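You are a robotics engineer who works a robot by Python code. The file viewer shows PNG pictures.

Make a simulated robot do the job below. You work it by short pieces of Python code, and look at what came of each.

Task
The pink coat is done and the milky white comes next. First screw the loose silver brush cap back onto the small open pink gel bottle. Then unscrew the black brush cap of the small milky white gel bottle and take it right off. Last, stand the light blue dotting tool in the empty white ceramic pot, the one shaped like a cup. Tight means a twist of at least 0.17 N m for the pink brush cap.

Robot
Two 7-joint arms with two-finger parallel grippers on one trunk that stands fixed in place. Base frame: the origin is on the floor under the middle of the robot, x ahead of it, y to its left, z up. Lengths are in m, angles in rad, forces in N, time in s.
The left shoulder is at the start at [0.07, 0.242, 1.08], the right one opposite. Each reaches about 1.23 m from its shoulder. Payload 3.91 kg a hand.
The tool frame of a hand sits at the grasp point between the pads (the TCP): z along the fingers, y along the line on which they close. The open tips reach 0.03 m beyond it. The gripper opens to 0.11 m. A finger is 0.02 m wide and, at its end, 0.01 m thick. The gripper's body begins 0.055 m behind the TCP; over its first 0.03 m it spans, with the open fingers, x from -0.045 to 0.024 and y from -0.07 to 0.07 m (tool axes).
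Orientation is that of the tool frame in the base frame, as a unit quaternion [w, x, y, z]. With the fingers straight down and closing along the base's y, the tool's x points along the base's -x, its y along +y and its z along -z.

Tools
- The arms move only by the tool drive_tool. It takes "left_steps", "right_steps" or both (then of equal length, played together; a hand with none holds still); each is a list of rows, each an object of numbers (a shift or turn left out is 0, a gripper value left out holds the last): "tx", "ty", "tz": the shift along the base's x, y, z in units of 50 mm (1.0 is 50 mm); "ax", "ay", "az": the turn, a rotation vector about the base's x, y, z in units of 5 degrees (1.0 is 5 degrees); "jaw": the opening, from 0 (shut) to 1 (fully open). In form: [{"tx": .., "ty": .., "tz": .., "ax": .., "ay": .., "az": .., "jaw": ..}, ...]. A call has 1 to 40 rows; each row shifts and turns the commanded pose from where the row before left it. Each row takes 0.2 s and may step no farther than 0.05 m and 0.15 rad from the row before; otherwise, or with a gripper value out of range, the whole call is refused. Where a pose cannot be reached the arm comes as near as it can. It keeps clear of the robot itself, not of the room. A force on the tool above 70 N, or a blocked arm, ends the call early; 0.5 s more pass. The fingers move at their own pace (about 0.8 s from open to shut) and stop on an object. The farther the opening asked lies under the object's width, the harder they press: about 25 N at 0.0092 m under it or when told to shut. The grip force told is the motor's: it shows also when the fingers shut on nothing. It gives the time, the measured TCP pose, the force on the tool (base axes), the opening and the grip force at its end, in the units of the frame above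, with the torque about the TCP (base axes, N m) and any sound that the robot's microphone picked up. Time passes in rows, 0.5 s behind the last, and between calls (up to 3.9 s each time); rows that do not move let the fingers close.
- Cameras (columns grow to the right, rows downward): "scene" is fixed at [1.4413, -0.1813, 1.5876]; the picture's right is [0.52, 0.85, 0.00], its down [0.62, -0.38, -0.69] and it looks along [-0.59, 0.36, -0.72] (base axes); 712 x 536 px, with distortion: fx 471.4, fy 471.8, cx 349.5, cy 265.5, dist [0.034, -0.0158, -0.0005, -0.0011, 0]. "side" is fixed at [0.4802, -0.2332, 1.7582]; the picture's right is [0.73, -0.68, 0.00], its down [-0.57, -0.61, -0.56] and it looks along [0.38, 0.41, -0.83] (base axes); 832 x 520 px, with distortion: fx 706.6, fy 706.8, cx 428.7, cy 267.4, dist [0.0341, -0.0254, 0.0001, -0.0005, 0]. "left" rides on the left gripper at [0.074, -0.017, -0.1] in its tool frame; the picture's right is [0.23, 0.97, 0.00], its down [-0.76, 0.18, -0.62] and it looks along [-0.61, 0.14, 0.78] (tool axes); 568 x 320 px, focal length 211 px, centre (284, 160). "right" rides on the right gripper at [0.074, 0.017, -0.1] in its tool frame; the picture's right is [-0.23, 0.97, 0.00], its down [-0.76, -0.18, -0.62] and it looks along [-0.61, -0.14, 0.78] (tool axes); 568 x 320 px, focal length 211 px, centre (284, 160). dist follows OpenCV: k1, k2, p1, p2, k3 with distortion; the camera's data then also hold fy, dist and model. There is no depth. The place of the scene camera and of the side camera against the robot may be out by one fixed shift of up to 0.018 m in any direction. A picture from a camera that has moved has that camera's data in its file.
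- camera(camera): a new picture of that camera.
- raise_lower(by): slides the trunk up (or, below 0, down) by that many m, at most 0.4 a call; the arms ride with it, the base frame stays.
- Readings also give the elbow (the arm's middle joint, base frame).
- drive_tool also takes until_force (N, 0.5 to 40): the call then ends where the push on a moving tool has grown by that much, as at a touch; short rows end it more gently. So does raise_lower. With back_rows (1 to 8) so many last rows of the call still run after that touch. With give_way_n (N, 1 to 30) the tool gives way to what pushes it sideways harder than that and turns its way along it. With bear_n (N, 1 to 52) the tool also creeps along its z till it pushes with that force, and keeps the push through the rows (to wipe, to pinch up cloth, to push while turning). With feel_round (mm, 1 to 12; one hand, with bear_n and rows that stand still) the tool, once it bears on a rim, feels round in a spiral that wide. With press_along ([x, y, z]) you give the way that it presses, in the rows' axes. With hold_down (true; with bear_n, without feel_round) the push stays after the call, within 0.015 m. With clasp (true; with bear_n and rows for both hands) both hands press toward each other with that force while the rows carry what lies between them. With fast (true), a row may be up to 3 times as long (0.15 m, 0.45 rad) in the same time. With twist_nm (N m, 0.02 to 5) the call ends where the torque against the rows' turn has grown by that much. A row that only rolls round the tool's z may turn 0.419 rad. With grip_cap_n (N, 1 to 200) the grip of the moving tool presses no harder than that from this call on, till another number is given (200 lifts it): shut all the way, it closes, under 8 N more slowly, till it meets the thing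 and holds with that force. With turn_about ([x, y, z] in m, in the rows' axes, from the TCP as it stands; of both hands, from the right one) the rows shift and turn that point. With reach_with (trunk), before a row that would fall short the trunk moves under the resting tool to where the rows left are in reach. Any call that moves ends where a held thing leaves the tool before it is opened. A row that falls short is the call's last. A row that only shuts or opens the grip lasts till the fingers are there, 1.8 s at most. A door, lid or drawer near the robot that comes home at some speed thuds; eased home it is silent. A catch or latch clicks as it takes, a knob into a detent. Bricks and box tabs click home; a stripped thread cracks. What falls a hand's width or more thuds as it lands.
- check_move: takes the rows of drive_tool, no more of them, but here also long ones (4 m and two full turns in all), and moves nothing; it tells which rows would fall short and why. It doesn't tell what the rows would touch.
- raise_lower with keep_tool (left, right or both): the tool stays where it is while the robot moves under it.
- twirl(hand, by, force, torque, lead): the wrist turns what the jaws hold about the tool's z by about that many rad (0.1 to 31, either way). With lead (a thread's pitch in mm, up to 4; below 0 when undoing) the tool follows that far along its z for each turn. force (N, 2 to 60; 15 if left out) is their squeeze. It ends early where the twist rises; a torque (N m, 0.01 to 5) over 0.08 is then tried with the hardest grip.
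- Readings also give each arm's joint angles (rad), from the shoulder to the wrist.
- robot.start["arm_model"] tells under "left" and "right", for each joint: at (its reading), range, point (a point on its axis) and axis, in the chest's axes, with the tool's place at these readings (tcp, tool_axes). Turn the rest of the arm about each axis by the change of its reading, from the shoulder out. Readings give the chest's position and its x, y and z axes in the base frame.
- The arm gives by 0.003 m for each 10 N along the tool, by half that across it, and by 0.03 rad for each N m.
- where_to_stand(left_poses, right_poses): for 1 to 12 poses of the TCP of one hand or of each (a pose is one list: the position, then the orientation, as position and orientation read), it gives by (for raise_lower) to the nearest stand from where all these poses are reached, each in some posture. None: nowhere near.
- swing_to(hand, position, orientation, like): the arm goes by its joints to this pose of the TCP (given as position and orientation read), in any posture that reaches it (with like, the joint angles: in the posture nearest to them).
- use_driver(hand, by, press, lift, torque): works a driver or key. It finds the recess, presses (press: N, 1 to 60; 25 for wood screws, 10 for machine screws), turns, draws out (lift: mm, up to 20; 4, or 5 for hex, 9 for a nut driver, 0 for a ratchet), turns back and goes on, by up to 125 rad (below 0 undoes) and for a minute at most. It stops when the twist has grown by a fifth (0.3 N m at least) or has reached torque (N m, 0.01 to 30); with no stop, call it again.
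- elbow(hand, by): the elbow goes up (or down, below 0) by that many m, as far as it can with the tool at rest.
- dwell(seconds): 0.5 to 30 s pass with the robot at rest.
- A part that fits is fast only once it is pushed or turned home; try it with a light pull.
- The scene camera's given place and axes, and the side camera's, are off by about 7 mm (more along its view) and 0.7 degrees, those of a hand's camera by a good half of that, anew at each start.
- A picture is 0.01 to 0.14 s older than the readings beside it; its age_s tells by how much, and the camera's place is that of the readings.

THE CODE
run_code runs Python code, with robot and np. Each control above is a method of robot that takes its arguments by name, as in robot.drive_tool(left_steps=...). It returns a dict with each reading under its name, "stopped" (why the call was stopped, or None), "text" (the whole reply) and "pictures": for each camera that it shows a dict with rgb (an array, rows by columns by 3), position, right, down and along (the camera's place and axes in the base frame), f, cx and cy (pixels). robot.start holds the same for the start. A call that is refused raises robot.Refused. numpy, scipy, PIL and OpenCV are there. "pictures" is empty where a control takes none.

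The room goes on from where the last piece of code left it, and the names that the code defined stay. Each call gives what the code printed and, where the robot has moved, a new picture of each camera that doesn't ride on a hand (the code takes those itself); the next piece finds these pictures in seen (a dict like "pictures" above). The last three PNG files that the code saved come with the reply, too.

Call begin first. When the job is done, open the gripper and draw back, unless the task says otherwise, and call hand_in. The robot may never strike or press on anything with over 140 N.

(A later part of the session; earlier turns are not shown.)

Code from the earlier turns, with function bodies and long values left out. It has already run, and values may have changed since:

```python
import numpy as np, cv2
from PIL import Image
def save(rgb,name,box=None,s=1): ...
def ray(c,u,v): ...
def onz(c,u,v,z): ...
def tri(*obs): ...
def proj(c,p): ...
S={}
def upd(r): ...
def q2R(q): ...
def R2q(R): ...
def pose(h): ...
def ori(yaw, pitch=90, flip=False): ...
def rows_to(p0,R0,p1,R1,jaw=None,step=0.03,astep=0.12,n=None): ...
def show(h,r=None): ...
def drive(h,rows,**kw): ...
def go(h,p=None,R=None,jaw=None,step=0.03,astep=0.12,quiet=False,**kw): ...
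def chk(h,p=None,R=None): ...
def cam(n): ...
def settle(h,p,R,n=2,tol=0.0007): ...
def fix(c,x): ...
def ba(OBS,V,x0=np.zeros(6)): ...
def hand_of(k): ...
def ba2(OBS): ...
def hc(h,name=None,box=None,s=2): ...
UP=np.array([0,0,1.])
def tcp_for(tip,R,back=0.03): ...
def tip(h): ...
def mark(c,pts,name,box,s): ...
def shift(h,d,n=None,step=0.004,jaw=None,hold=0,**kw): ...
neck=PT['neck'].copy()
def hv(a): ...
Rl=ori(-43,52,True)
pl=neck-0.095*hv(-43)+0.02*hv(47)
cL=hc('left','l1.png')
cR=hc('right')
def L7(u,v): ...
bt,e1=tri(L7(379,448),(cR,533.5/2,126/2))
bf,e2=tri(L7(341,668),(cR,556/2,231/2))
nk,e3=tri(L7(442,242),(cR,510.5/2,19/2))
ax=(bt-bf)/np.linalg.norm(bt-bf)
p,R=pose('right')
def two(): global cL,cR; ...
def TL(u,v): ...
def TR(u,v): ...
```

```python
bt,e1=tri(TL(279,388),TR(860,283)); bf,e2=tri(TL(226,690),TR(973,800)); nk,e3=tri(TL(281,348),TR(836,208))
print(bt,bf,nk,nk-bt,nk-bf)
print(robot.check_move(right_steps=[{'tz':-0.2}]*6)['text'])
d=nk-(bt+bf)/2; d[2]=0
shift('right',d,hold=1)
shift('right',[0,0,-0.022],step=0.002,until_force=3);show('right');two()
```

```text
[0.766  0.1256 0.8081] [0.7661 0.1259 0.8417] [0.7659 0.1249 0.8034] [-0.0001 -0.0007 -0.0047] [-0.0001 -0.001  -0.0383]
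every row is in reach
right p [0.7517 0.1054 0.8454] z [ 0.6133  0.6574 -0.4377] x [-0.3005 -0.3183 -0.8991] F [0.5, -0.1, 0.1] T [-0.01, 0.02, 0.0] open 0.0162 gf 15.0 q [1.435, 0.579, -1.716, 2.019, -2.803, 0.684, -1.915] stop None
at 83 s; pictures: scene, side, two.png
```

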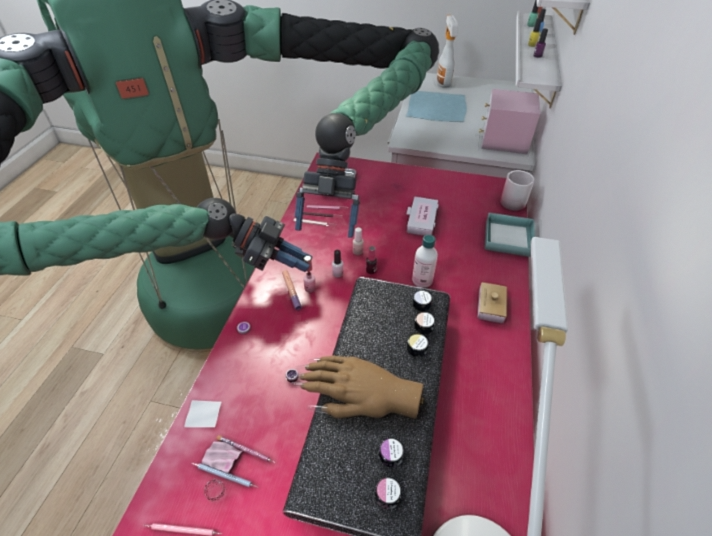

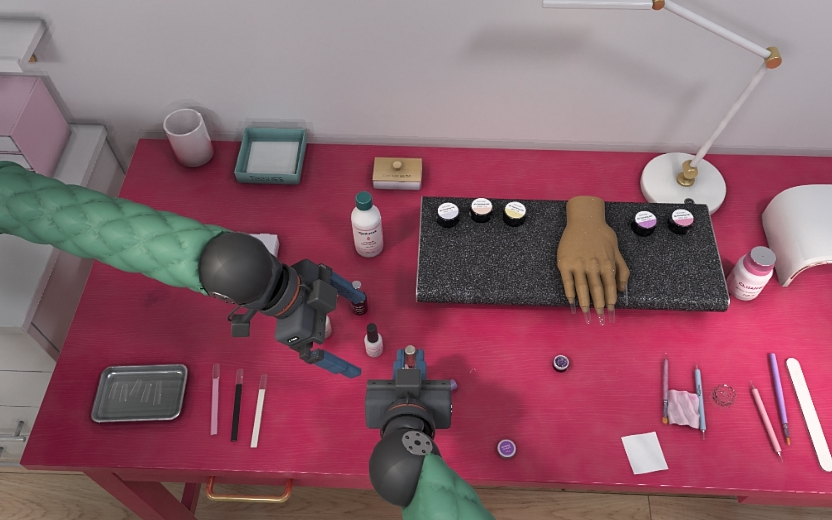

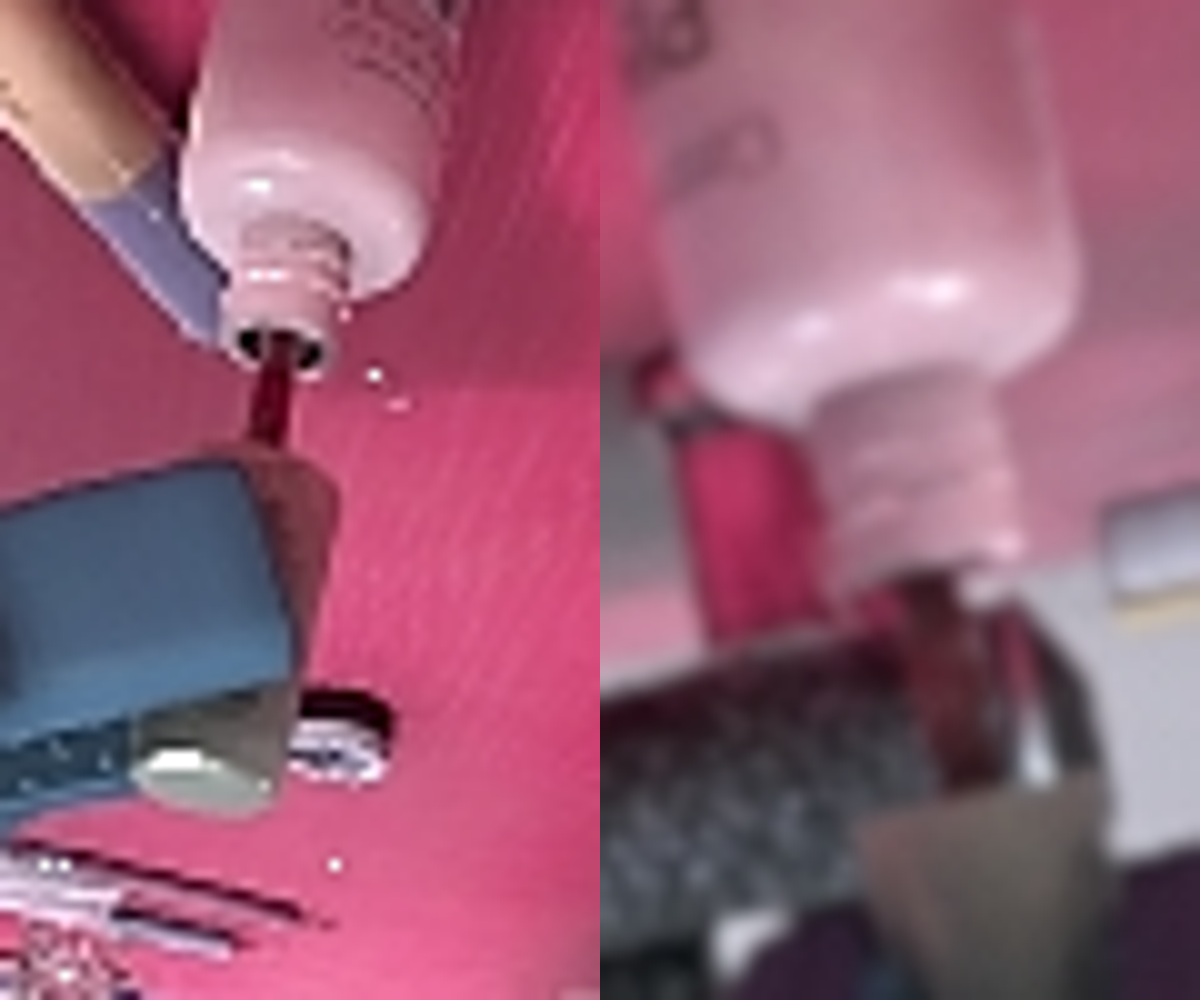

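```python
shift('right',[0,0,-0.011],step=0.002,until_force=3);show('right')
r=shift('right',[0,0,-0.014],step=0.001,until_force=2.5);show('right');two()
```

```text
right p [0.7535 0.1037 0.8373] z [ 0.6134  0.6567 -0.4387] x [-0.2993 -0.3208 -0.8986] F [-0.9, -1.0, -0.3] T [-0.02, -0.03, -0.01] open 0.0162 gf 14.4 q [1.421, 0.579, -1.716, 2.014, -2.82, 0.679, -1.915] stop None
STOP stopped in row 14 (right hand): the force on the tool changed by as much as was asked; the commanded pose now lies on the row's line, as far along as the tool got
right p [0.7511 0.105  0.8236] z [ 0.6143  0.6562 -0.4383] x [-0.3002 -0.3194 -0.8988] F [0.8, -0.4, -0.3] T [-0.02, 0.02, 0.0] open 0.0162 gf 14.3 q [1.358, 0.581, -1.658, 2.009, -2.806, 0.693, -1.979] stop stopped in row 14 (right hand): the force on the tool changed by as much as was asked; the commanded pose now lies on the row's line, as far along as the tool got
at 88 s; pictures: scene, side, two.png
```

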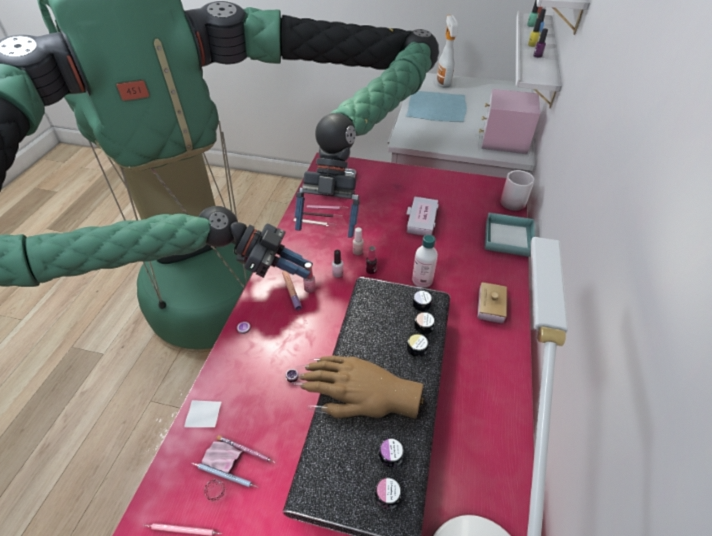

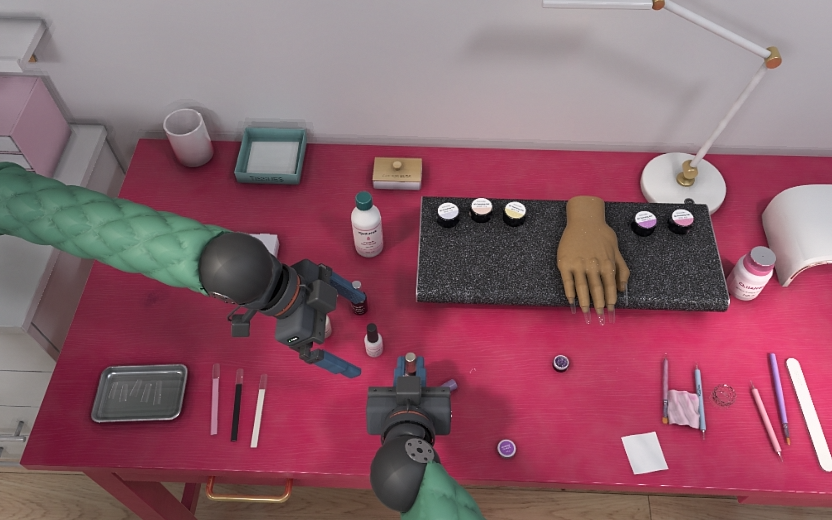

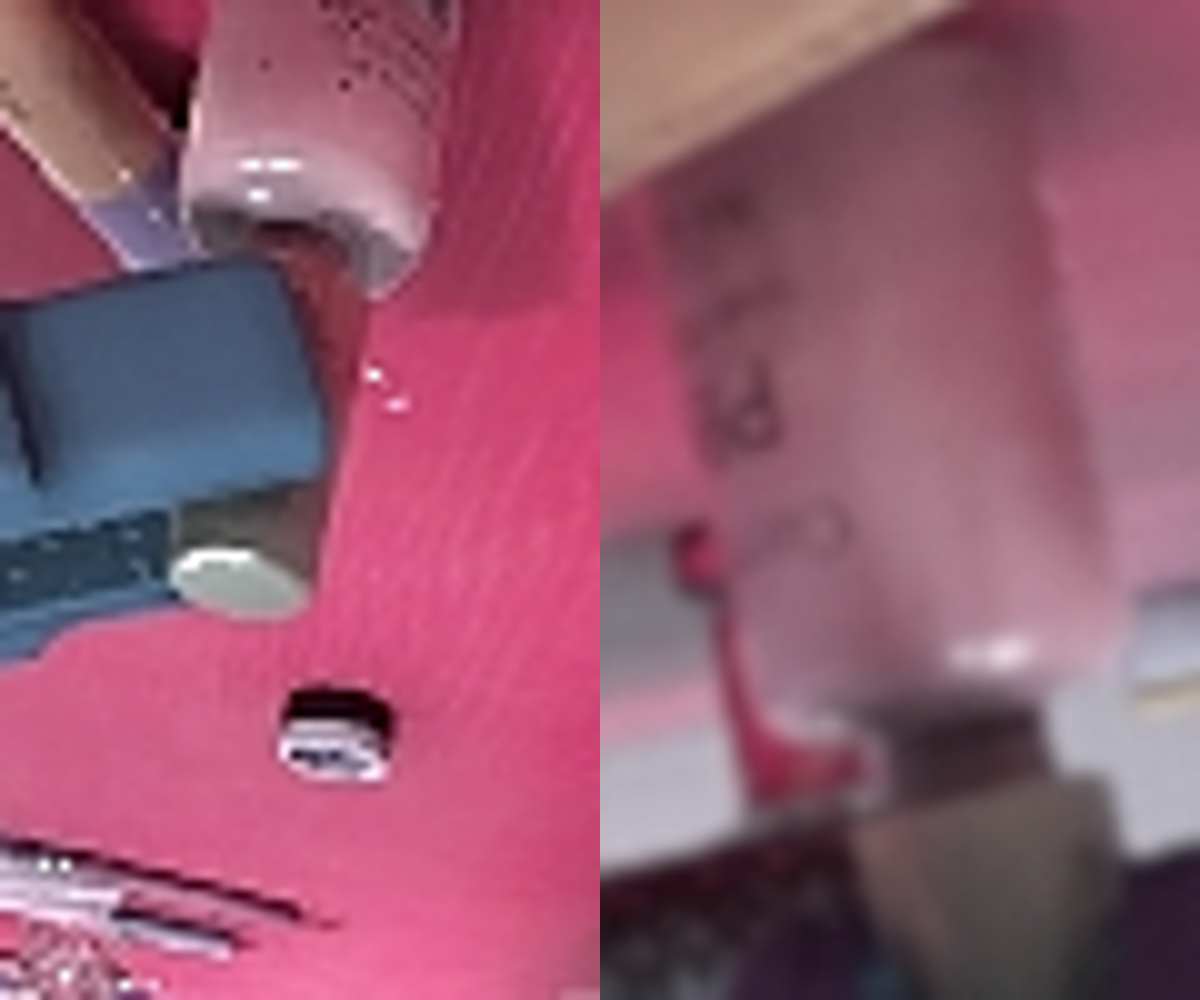

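```python
drive('right',[{'jaw':0.19},{'jaw':0.24},{'jaw':0.32},{'jaw':0.42},{'tx':0},{'tx':0}])
shift('right',-0.035*hv(47)+0.01*UP,step=0.008,hold=1);show('right');two()
save(cR['rgb'],'l1.png')
save(cL['rgb'],'l2.png',(200,20,380,160),6)
```

```text
right p [0.7267 0.0791 0.8341] z [ 0.6146  0.6577 -0.4355] x [-0.2925 -0.3227 -0.9002] F [-0.6, -0.5, -0.2] T [-0.01, -0.03, -0.02] open 0.0459 gf 0.0 q [1.358, 0.644, -1.653, 2.089, -2.819, 0.712, -1.979] stop None
at 92 s; pictures: scene, side, two.png, l1.png, l2.png
```

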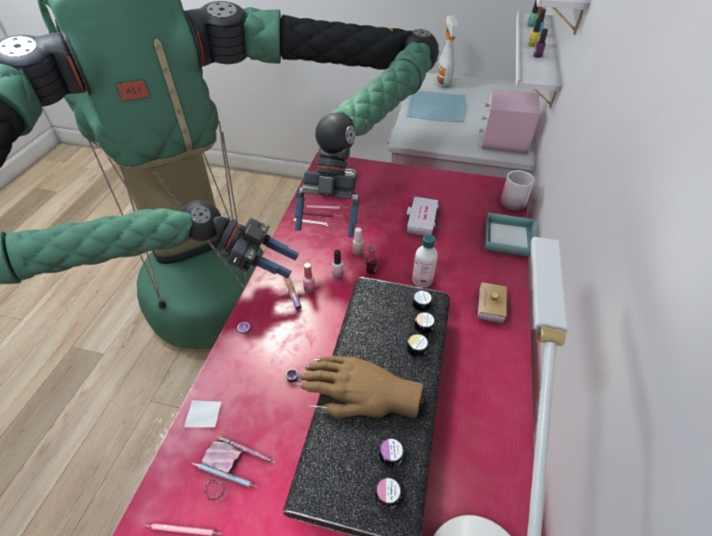

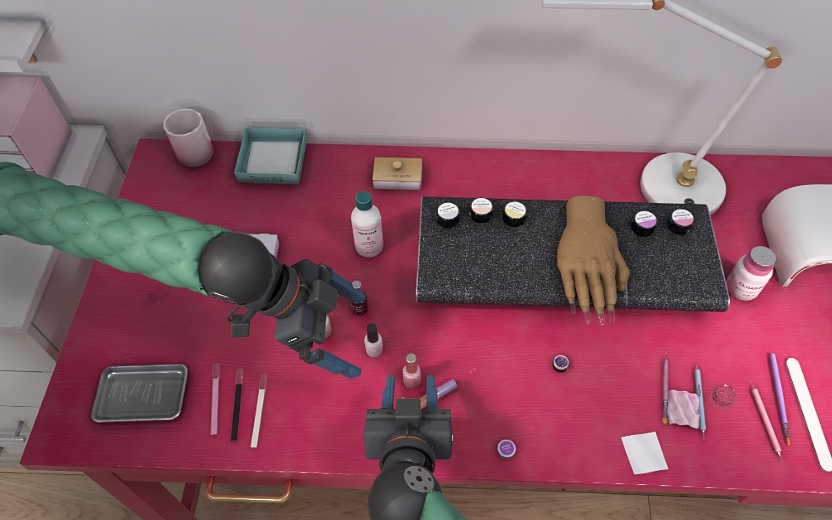

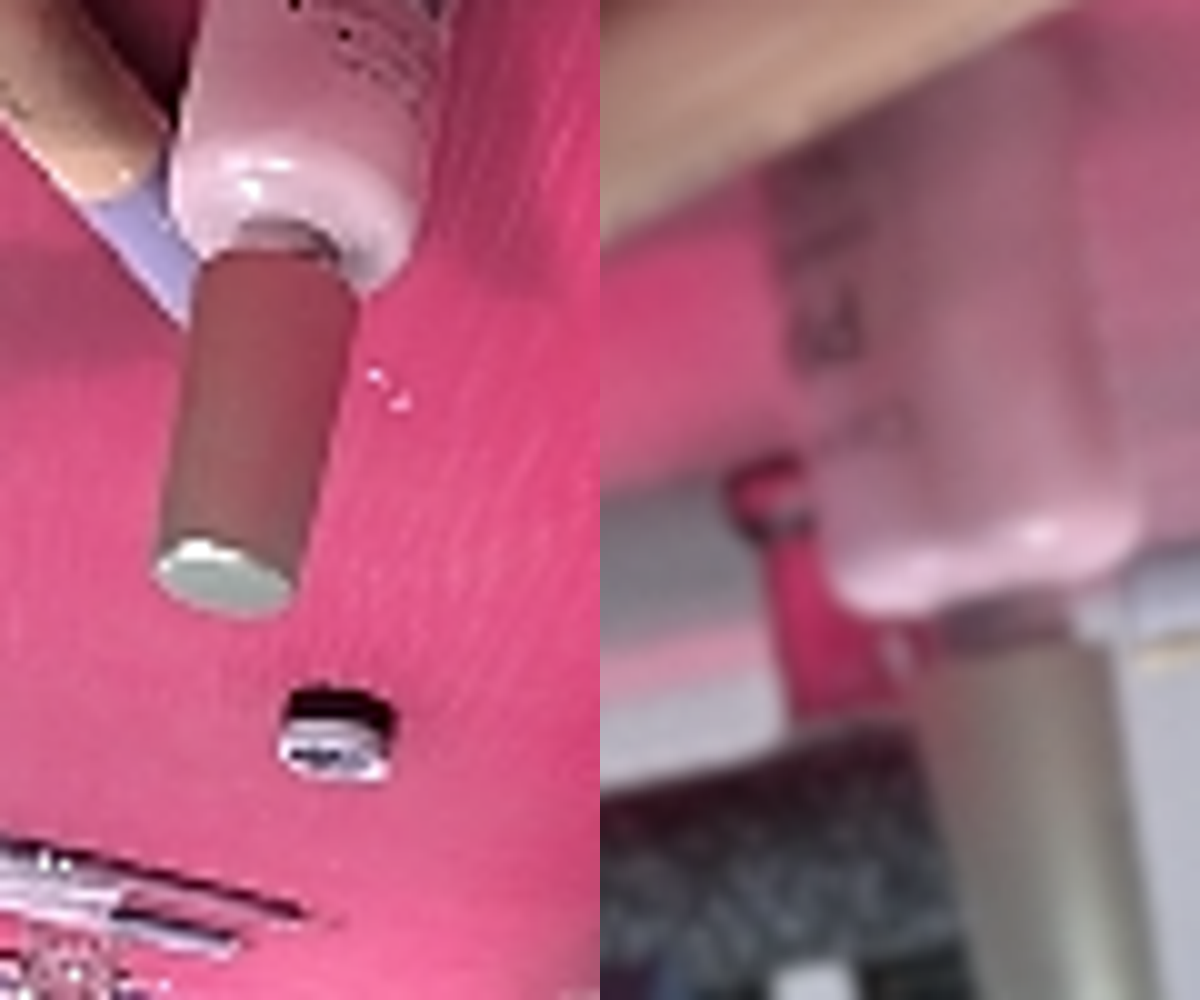

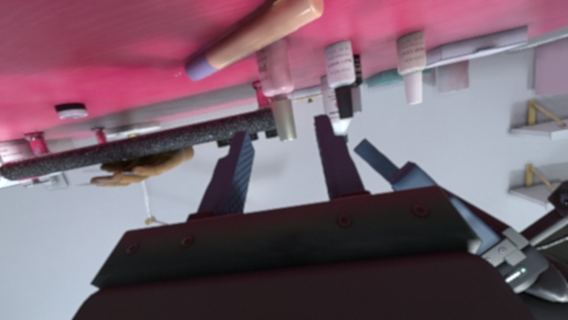

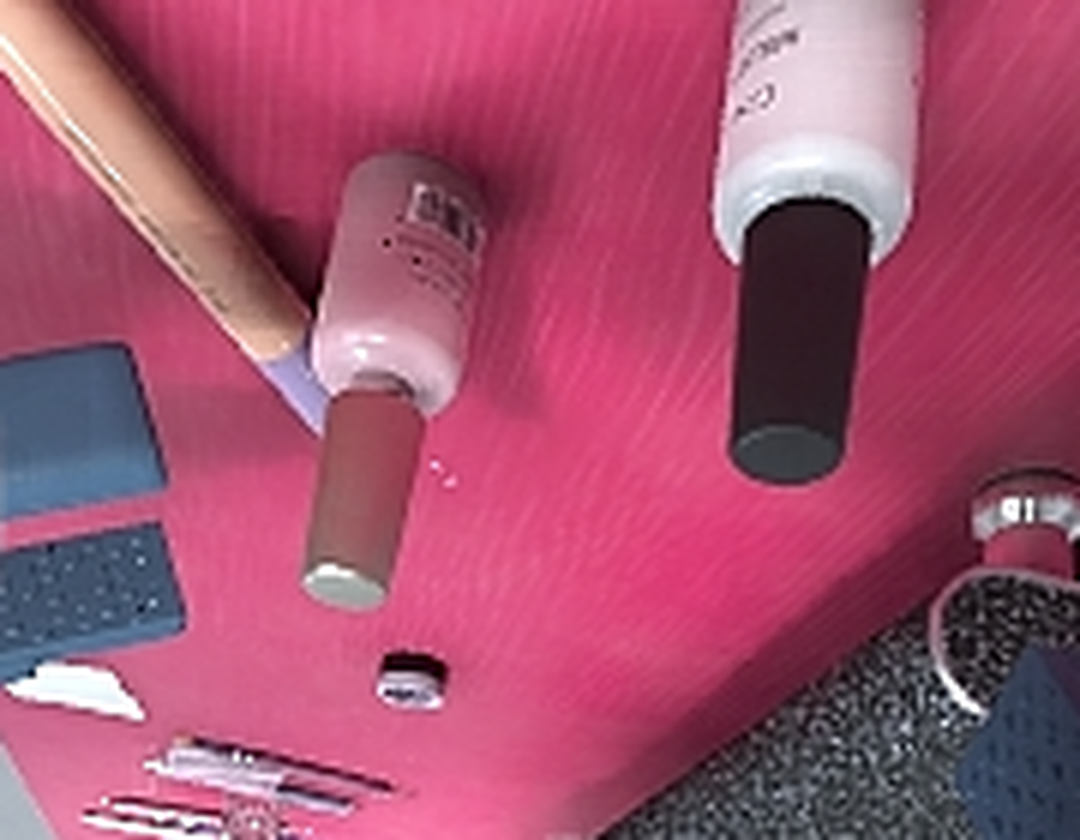

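```python
B=np.array([0.7665,0.1218,0.769])
Rh=ori(47,33,True)
ph=B-0.022*Rh[:,2]
print(ph, 'cam z',(ph+Rh@[0.077,0.02,-0.1]))
pre=ph-0.035*Rh[:,2]
chk('right',pre,Rh)
go('right',pre,Rh,step=0.008,astep=0.04,jaw=0.44)
chk('right',ph,Rh)
go('right',ph-0.012*Rh[:,2],Rh,step=0.005,until_force=4)
cL=hc('left','l1.png',(130,10,330,160),5);cR=hc('right','l2.png',(184,20,384,200),5)
```

```text
[0.7539 0.1083 0.781 ] cam z [0.6535 0.0299 0.7709]
every row is in reach
right p [0.7345 0.0871 0.7993] z [ 0.5719  0.6121 -0.5462] x [-0.3736 -0.3985 -0.8376] F [0.8, -0.6, -0.3] T [0.0, 0.03, -0.01] open 0.0481 gf 0.0 q [1.405, 0.597, -1.723, 2.033, -2.676, 0.731, -2.035] stop None
every row is in reach
right p [0.7474 0.0993 0.7866] z [ 0.5719  0.6121 -0.5462] x [-0.3736 -0.3985 -0.8376] F [-0.9, -0.9, 0.1] T [0.01, -0.04, 0.0] open 0.0481 gf 0.0 q [1.389, 0.565, -1.723, 1.988, -2.683, 0.716, -2.039] stop None
at 95 s; pictures: scene, side, l1.png, l2.png
```

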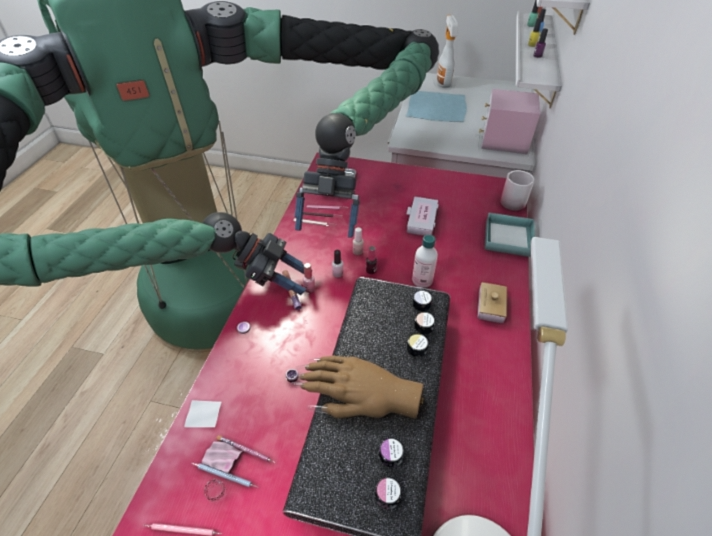

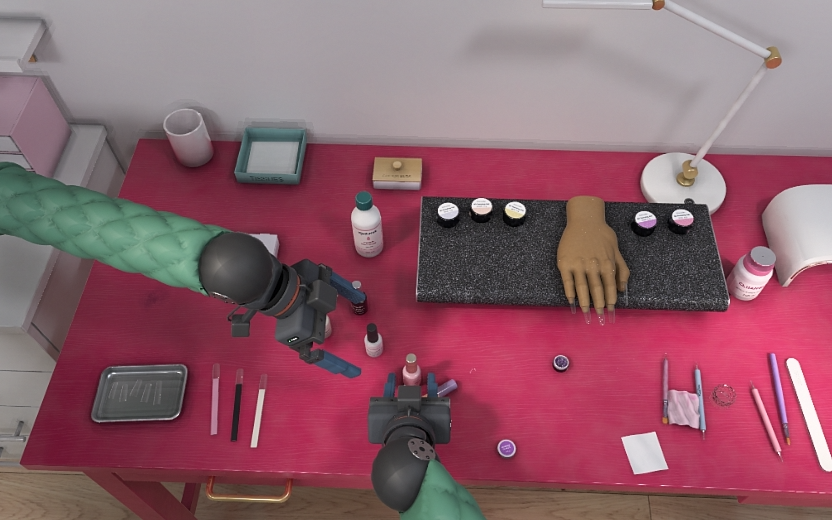

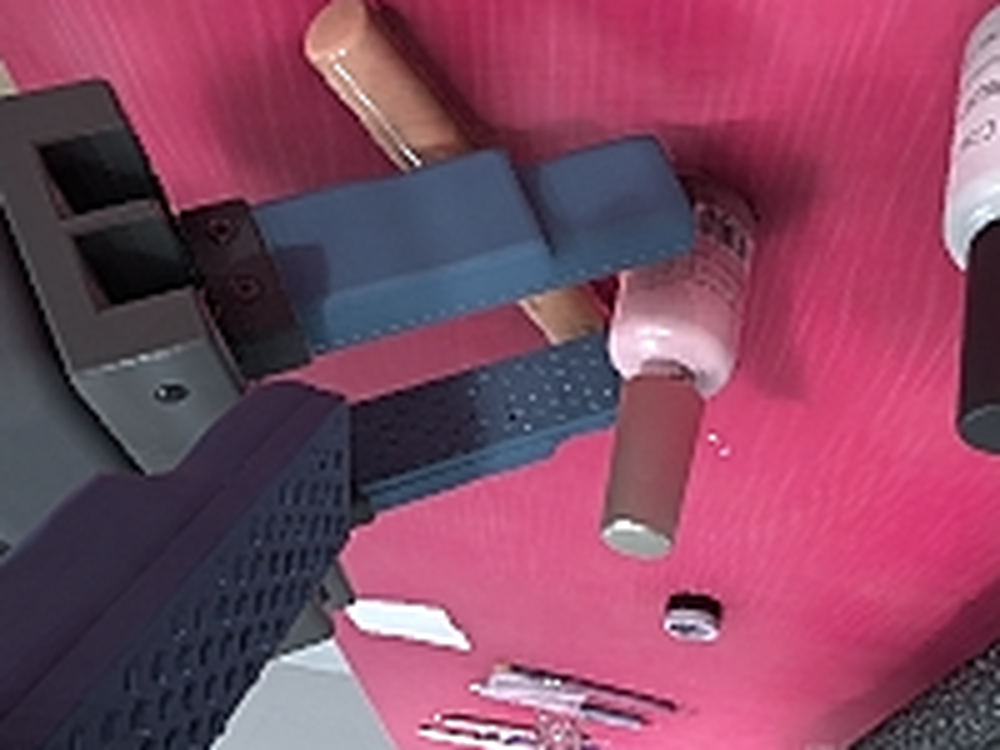

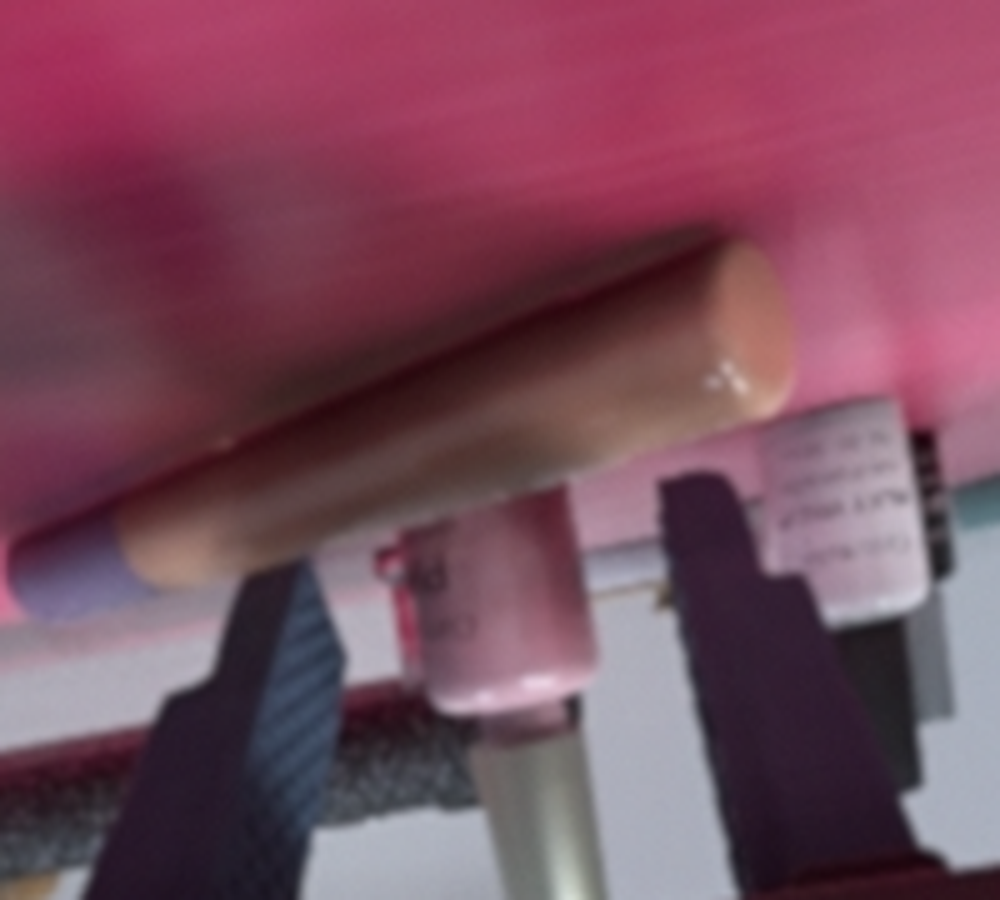

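```python
drive('right',[{'jaw':0.36},{'tx':0}])
p,R=pose('right')
shift('right',ph+[0,0,0.001]-p,step=0.003,until_force=4);show('right')
cR=hc('right','l2.png',(184,20,384,200),5)
drive('right',[{'jaw':0.0}]+[{'tx':0}]*3,grip_cap_n=6);show('right')
drive('right',[{'jaw':0.0}]+[{'tx':0}]*4,grip_cap_n=30);show('right')
cL=hc('left','l1.png',(130,10,330,160),5);cR=hc('right','l3.png',(184,20,384,200),5)
```

```text
right p [0.7538 0.1101 0.7823] z [ 0.574   0.6139 -0.5419] x [-0.3714 -0.3946 -0.8404] F [-0.1, -0.5, 0.7] T [-0.02, 0.0, 0.0] open 0.0393 gf 0.0 q [1.389, 0.543, -1.73, 1.96, -2.695, 0.705, -2.025] stop None
right p [0.7546 0.1101 0.783 ] z [ 0.5707  0.6119 -0.5476] x [-0.3748 -0.3992 -0.8368] F [0.4, -0.7, 2.1] T [0.01, -0.03, -0.01] open 0.0263 gf 5.2 q [1.393, 0.543, -1.731, 1.96, -2.688, 0.707, -2.028] stop None
right p [0.7547 0.1101 0.783 ] z [ 0.5698  0.6133 -0.547 ] x [-0.375  -0.3982 -0.8371] F [-1.3, -0.2, 2.6] T [0.05, 0.02, 0.02] open 0.0255 gf 23.1 q [1.393, 0.543, -1.733, 1.96, -2.686, 0.705, -2.028] stop None
at 100 s; pictures: scene, side, l2.png, l1.png, l3.png
```

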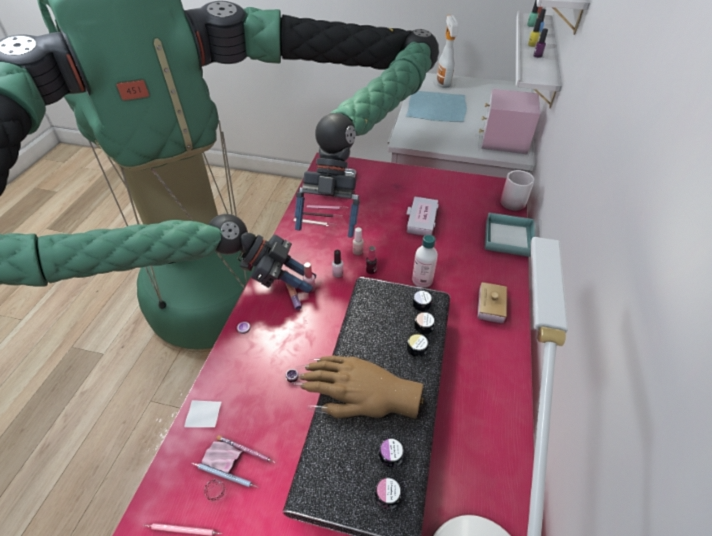

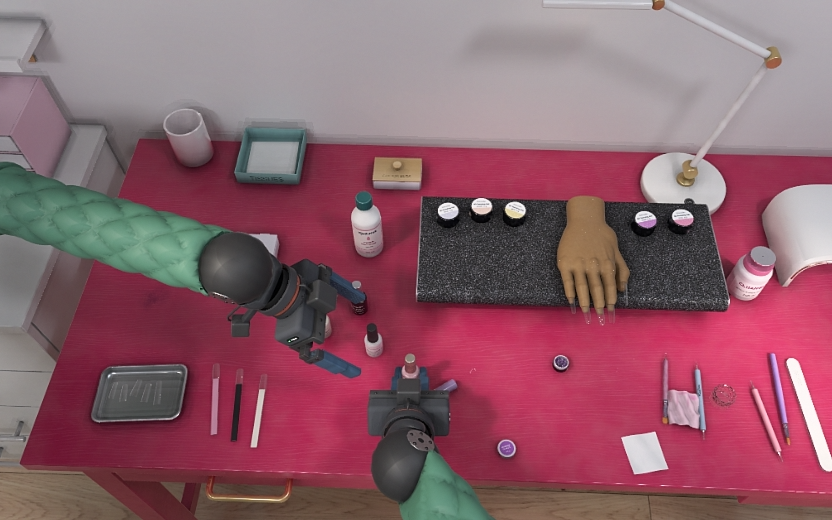

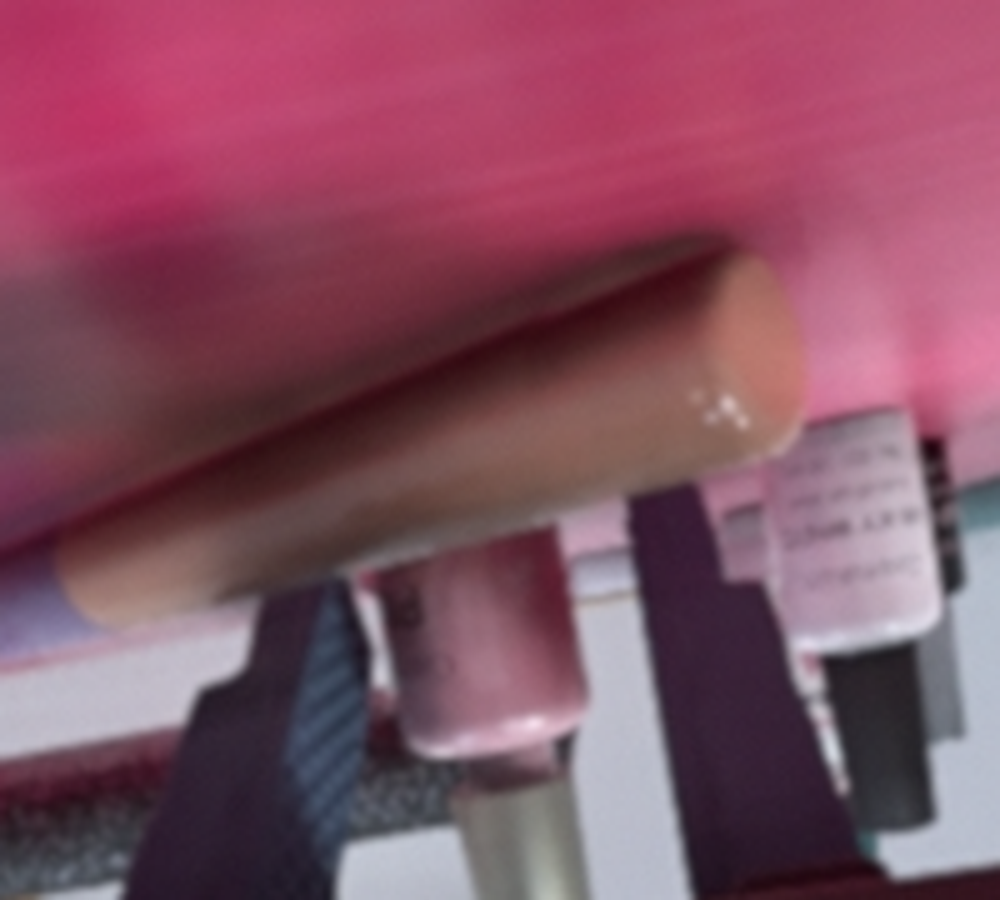

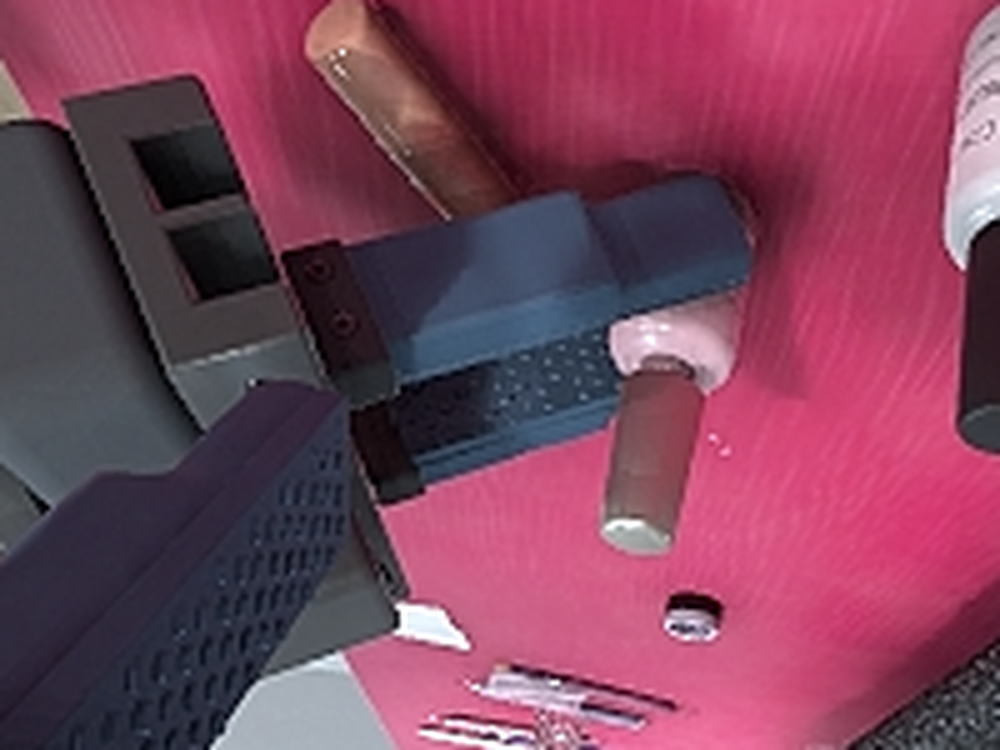

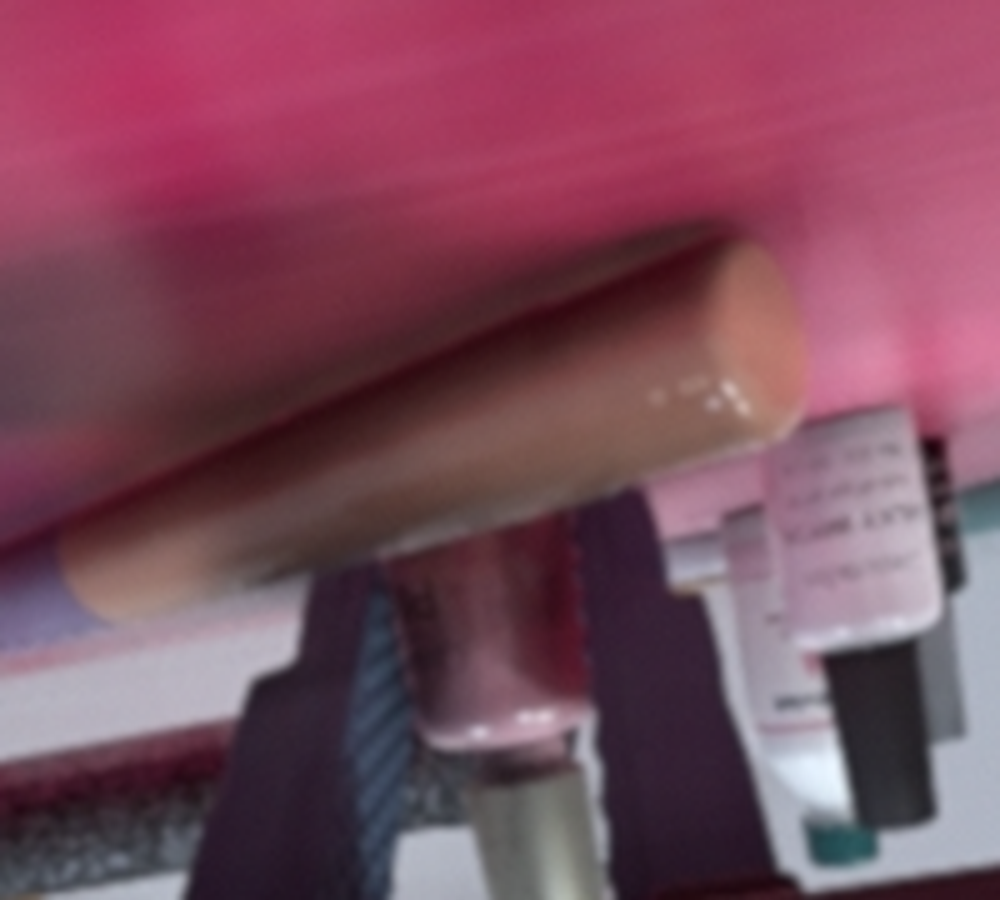

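```python
p,R=pose('left')
go('left',p+[0,0,0.04],R,jaw=0.3,quiet=True)
R137=ori(137,90);R47=ori(47,90)
top=np.array([0.7665,0.1225,0.878])
go('left',top+[0,0,0.035],R137,step=0.015,astep=0.08,quiet=True)
go('left',top,R137,step=0.01,quiet=True);settle('left',top,R137);upd(robot.dwell(seconds=0.5))
c1=hc('left','l1.png',(234,70,334,170),8)
go('left',top,R47,astep=0.14,quiet=True);settle('left',top,R47);upd(robot.dwell(seconds=0.5))
c2=hc('left','l2.png',(234,70,334,170),8);show('right')
```

```text
left p [0.7675 0.1212 0.8772] z [-0.0048  0.0041 -1.    ] x [-0.7292  0.6842  0.0063] F [-0.3, 0.4, -0.9] T [0.04, -0.01, 0.0] open 0.0329 gf 0.0 q [1.532, 0.684, -1.539, 1.819, 1.536, -1.587, 0.379] stop None
left p [0.7674 0.1235 0.8774] z [ 0.0026 -0.001  -1.    ] x [0.6797 0.7335 0.001 ] F [-0.1, -0.8, 0.0] T [0.03, 0.0, 0.02] open 0.0329 gf 0.1 q [1.539, 0.691, -1.548, 1.824, 1.536, -1.573, -1.185] stop None
right p [0.7544 0.1102 0.7837] z [ 0.5707  0.6119 -0.5476] x [-0.3748 -0.3992 -0.8368] F [0.5, -0.1, 2.4] T [0.04, -0.03, -0.01] open 0.0254 gf 23.3 q [1.384, 0.541, -1.733, 1.958, -2.698, 0.707, -2.026] stop None
at 111 s; pictures: scene, side, l1.png, l2.png
```

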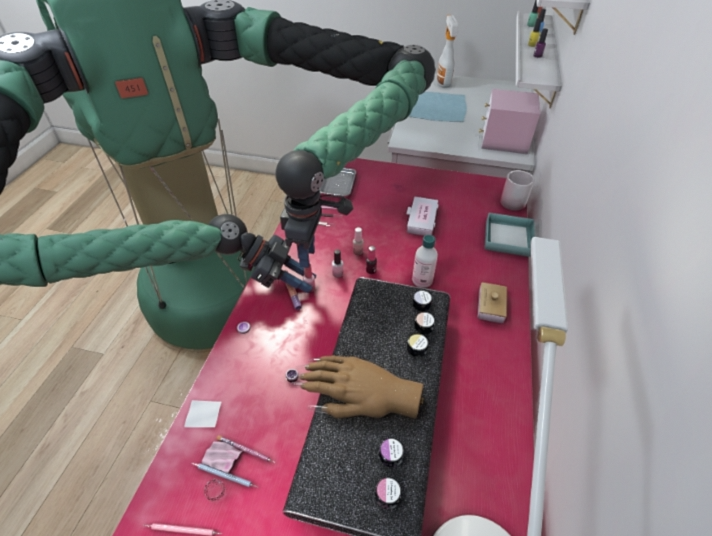

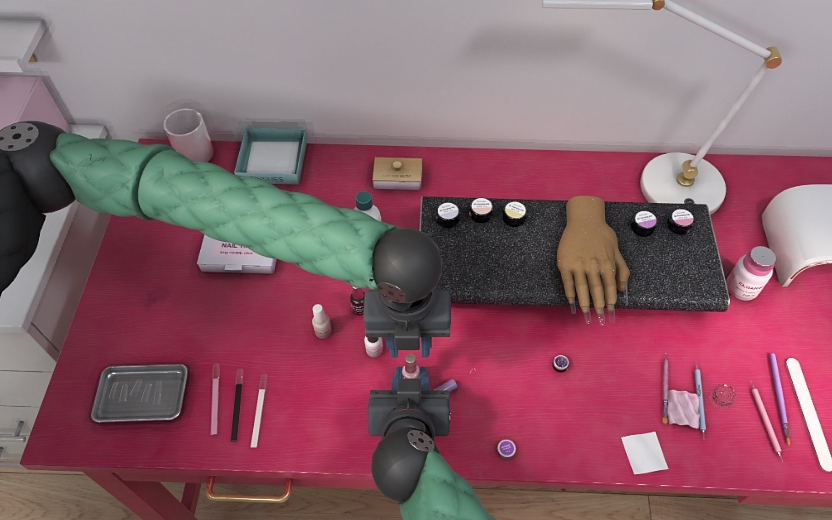

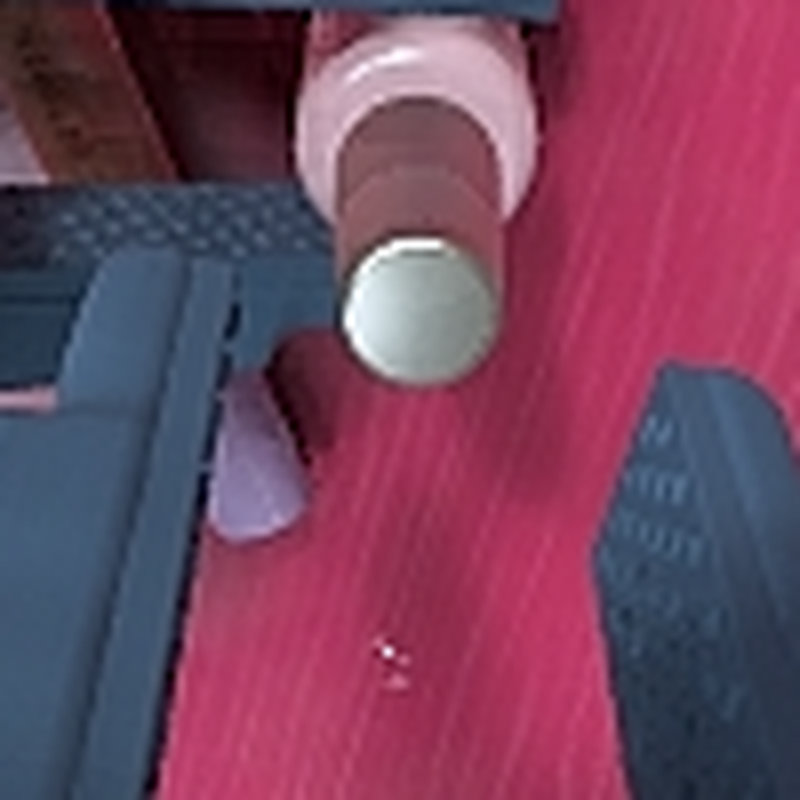

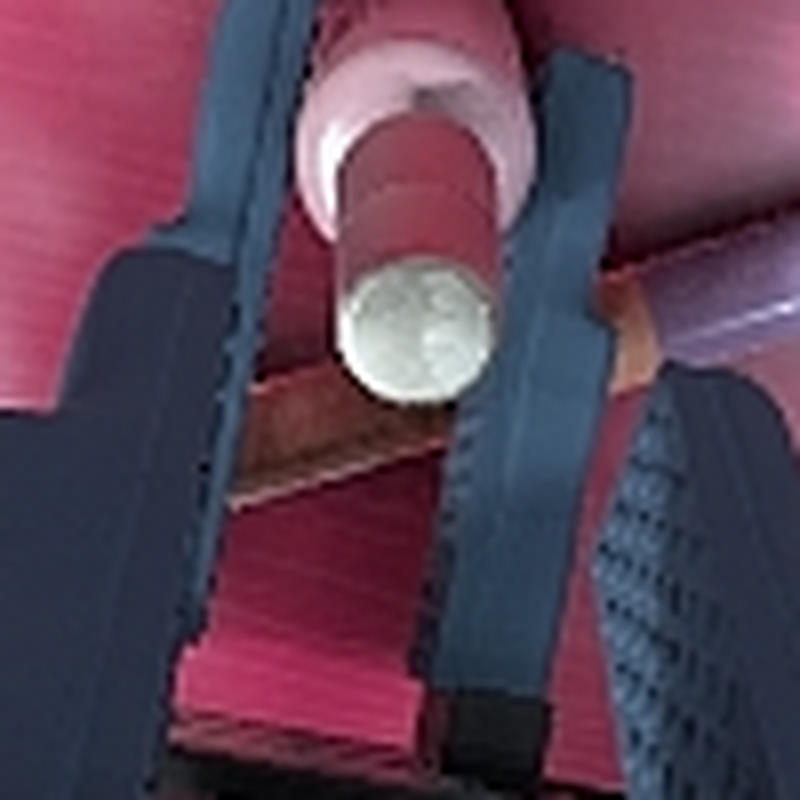

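```python
def Z(c,u,v): return (c,234+u/8,70+v/8)
ct,e=tri(Z(c1,422,311),Z(c2,417,330));print(ct,e)
for c,uv in((c1,(422,311)),(c2,(417,330))):
    for z in (0.825,0.829): 
        q=onz(*Z(c,*uv),z);print(z,q,c['tR'].T@(q-c['tp']))
print('shoulder',tri(Z(c1,417,140),Z(c2,418,155)))
print('rim',tri(Z(c1,418,173),Z(c2,418,190)))
print([ (k,v) for k,v in S.items() if 'allow' in k])
p,R=pose('right');print('right mid plane',(ct-p)@R[:,1])
```

```text
[0.7668 0.1214 0.8263] [0.0007, 0.0007]
0.825 [0.767  0.1218 0.825 ] [ 0.0002 -0.0003  0.0523]
0.829 [0.7654 0.1226 0.829 ] [ 0.0019 -0.0008  0.0483]
0.825 [0.7667 0.1201 0.825 ] [-0.0029  0.0016  0.0524]
0.829 [0.7676 0.1218 0.829 ] [-0.0011  0.0011  0.0484]
shoulder (array([0.7671, 0.121 , 0.7798]), [0.001, 0.001])
rim (array([0.767 , 0.1211, 0.7906]), [0.001, 0.001])
[("right joints allow a turn about the tool's z of", [4.363, -1.396]), ("left joints allow a turn about the tool's z of", [1.745, -4.189])]
right mid plane -0.0013920141532457434
at 111 s; pictures: none, as the robot has not moved
```

```python
C=np.array([0.7665,0.1217,0.834])
R90=ori(92,90)
go('left',[C[0],C[1],0.865],R90,jaw=0.25,quiet=True);settle('left',np.array([C[0],C[1],0.865]),R90)
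p,R=pose('left')
shift('left',C-p,step=0.004,until_force=4);show('left');show('right')
cL=hc('left','l1.png',(184,60,384,210),5);cR=hc('right','l2.png',(184,60,384,240),5)
save(cam('scene')['rgb'],'l3.png',(220,160,380,320),6)
```

```text
left p [0.7665 0.1218 0.8656] z [ 0.0014  0.0014 -1.    ] x [-0.0311  0.9995  0.0014] F [0.0, 0.0, 0.4] T [0.0, 0.0, 0.0] open 0.0278 gf 0.0 q [1.543, 0.689, -1.564, 1.826, 1.536, -1.564, -0.403] stop None
left p [0.7659 0.1211 0.8333] z [-0.      0.0028 -1.    ] x [-0.0311  0.9995  0.0028] F [-0.6, 0.4, -0.5] T [-0.02, 0.0, -0.01] open 0.0278 gf 0.2 q [1.504, 0.686, -1.576, 1.82, 1.499, -1.536, -0.405] stop None
right p [0.7545 0.1102 0.7835] z [ 0.5707  0.6119 -0.5476] x [-0.3748 -0.3992 -0.8368] F [0.4, -0.4, 2.8] T [0.04, -0.04, 0.0] open 0.0254 gf 23.6 q [1.393, 0.543, -1.731, 1.962, -2.69, 0.71, -2.028] stop None
at 116 s; pictures: scene, side, l1.png, l2.png, l3.png
```

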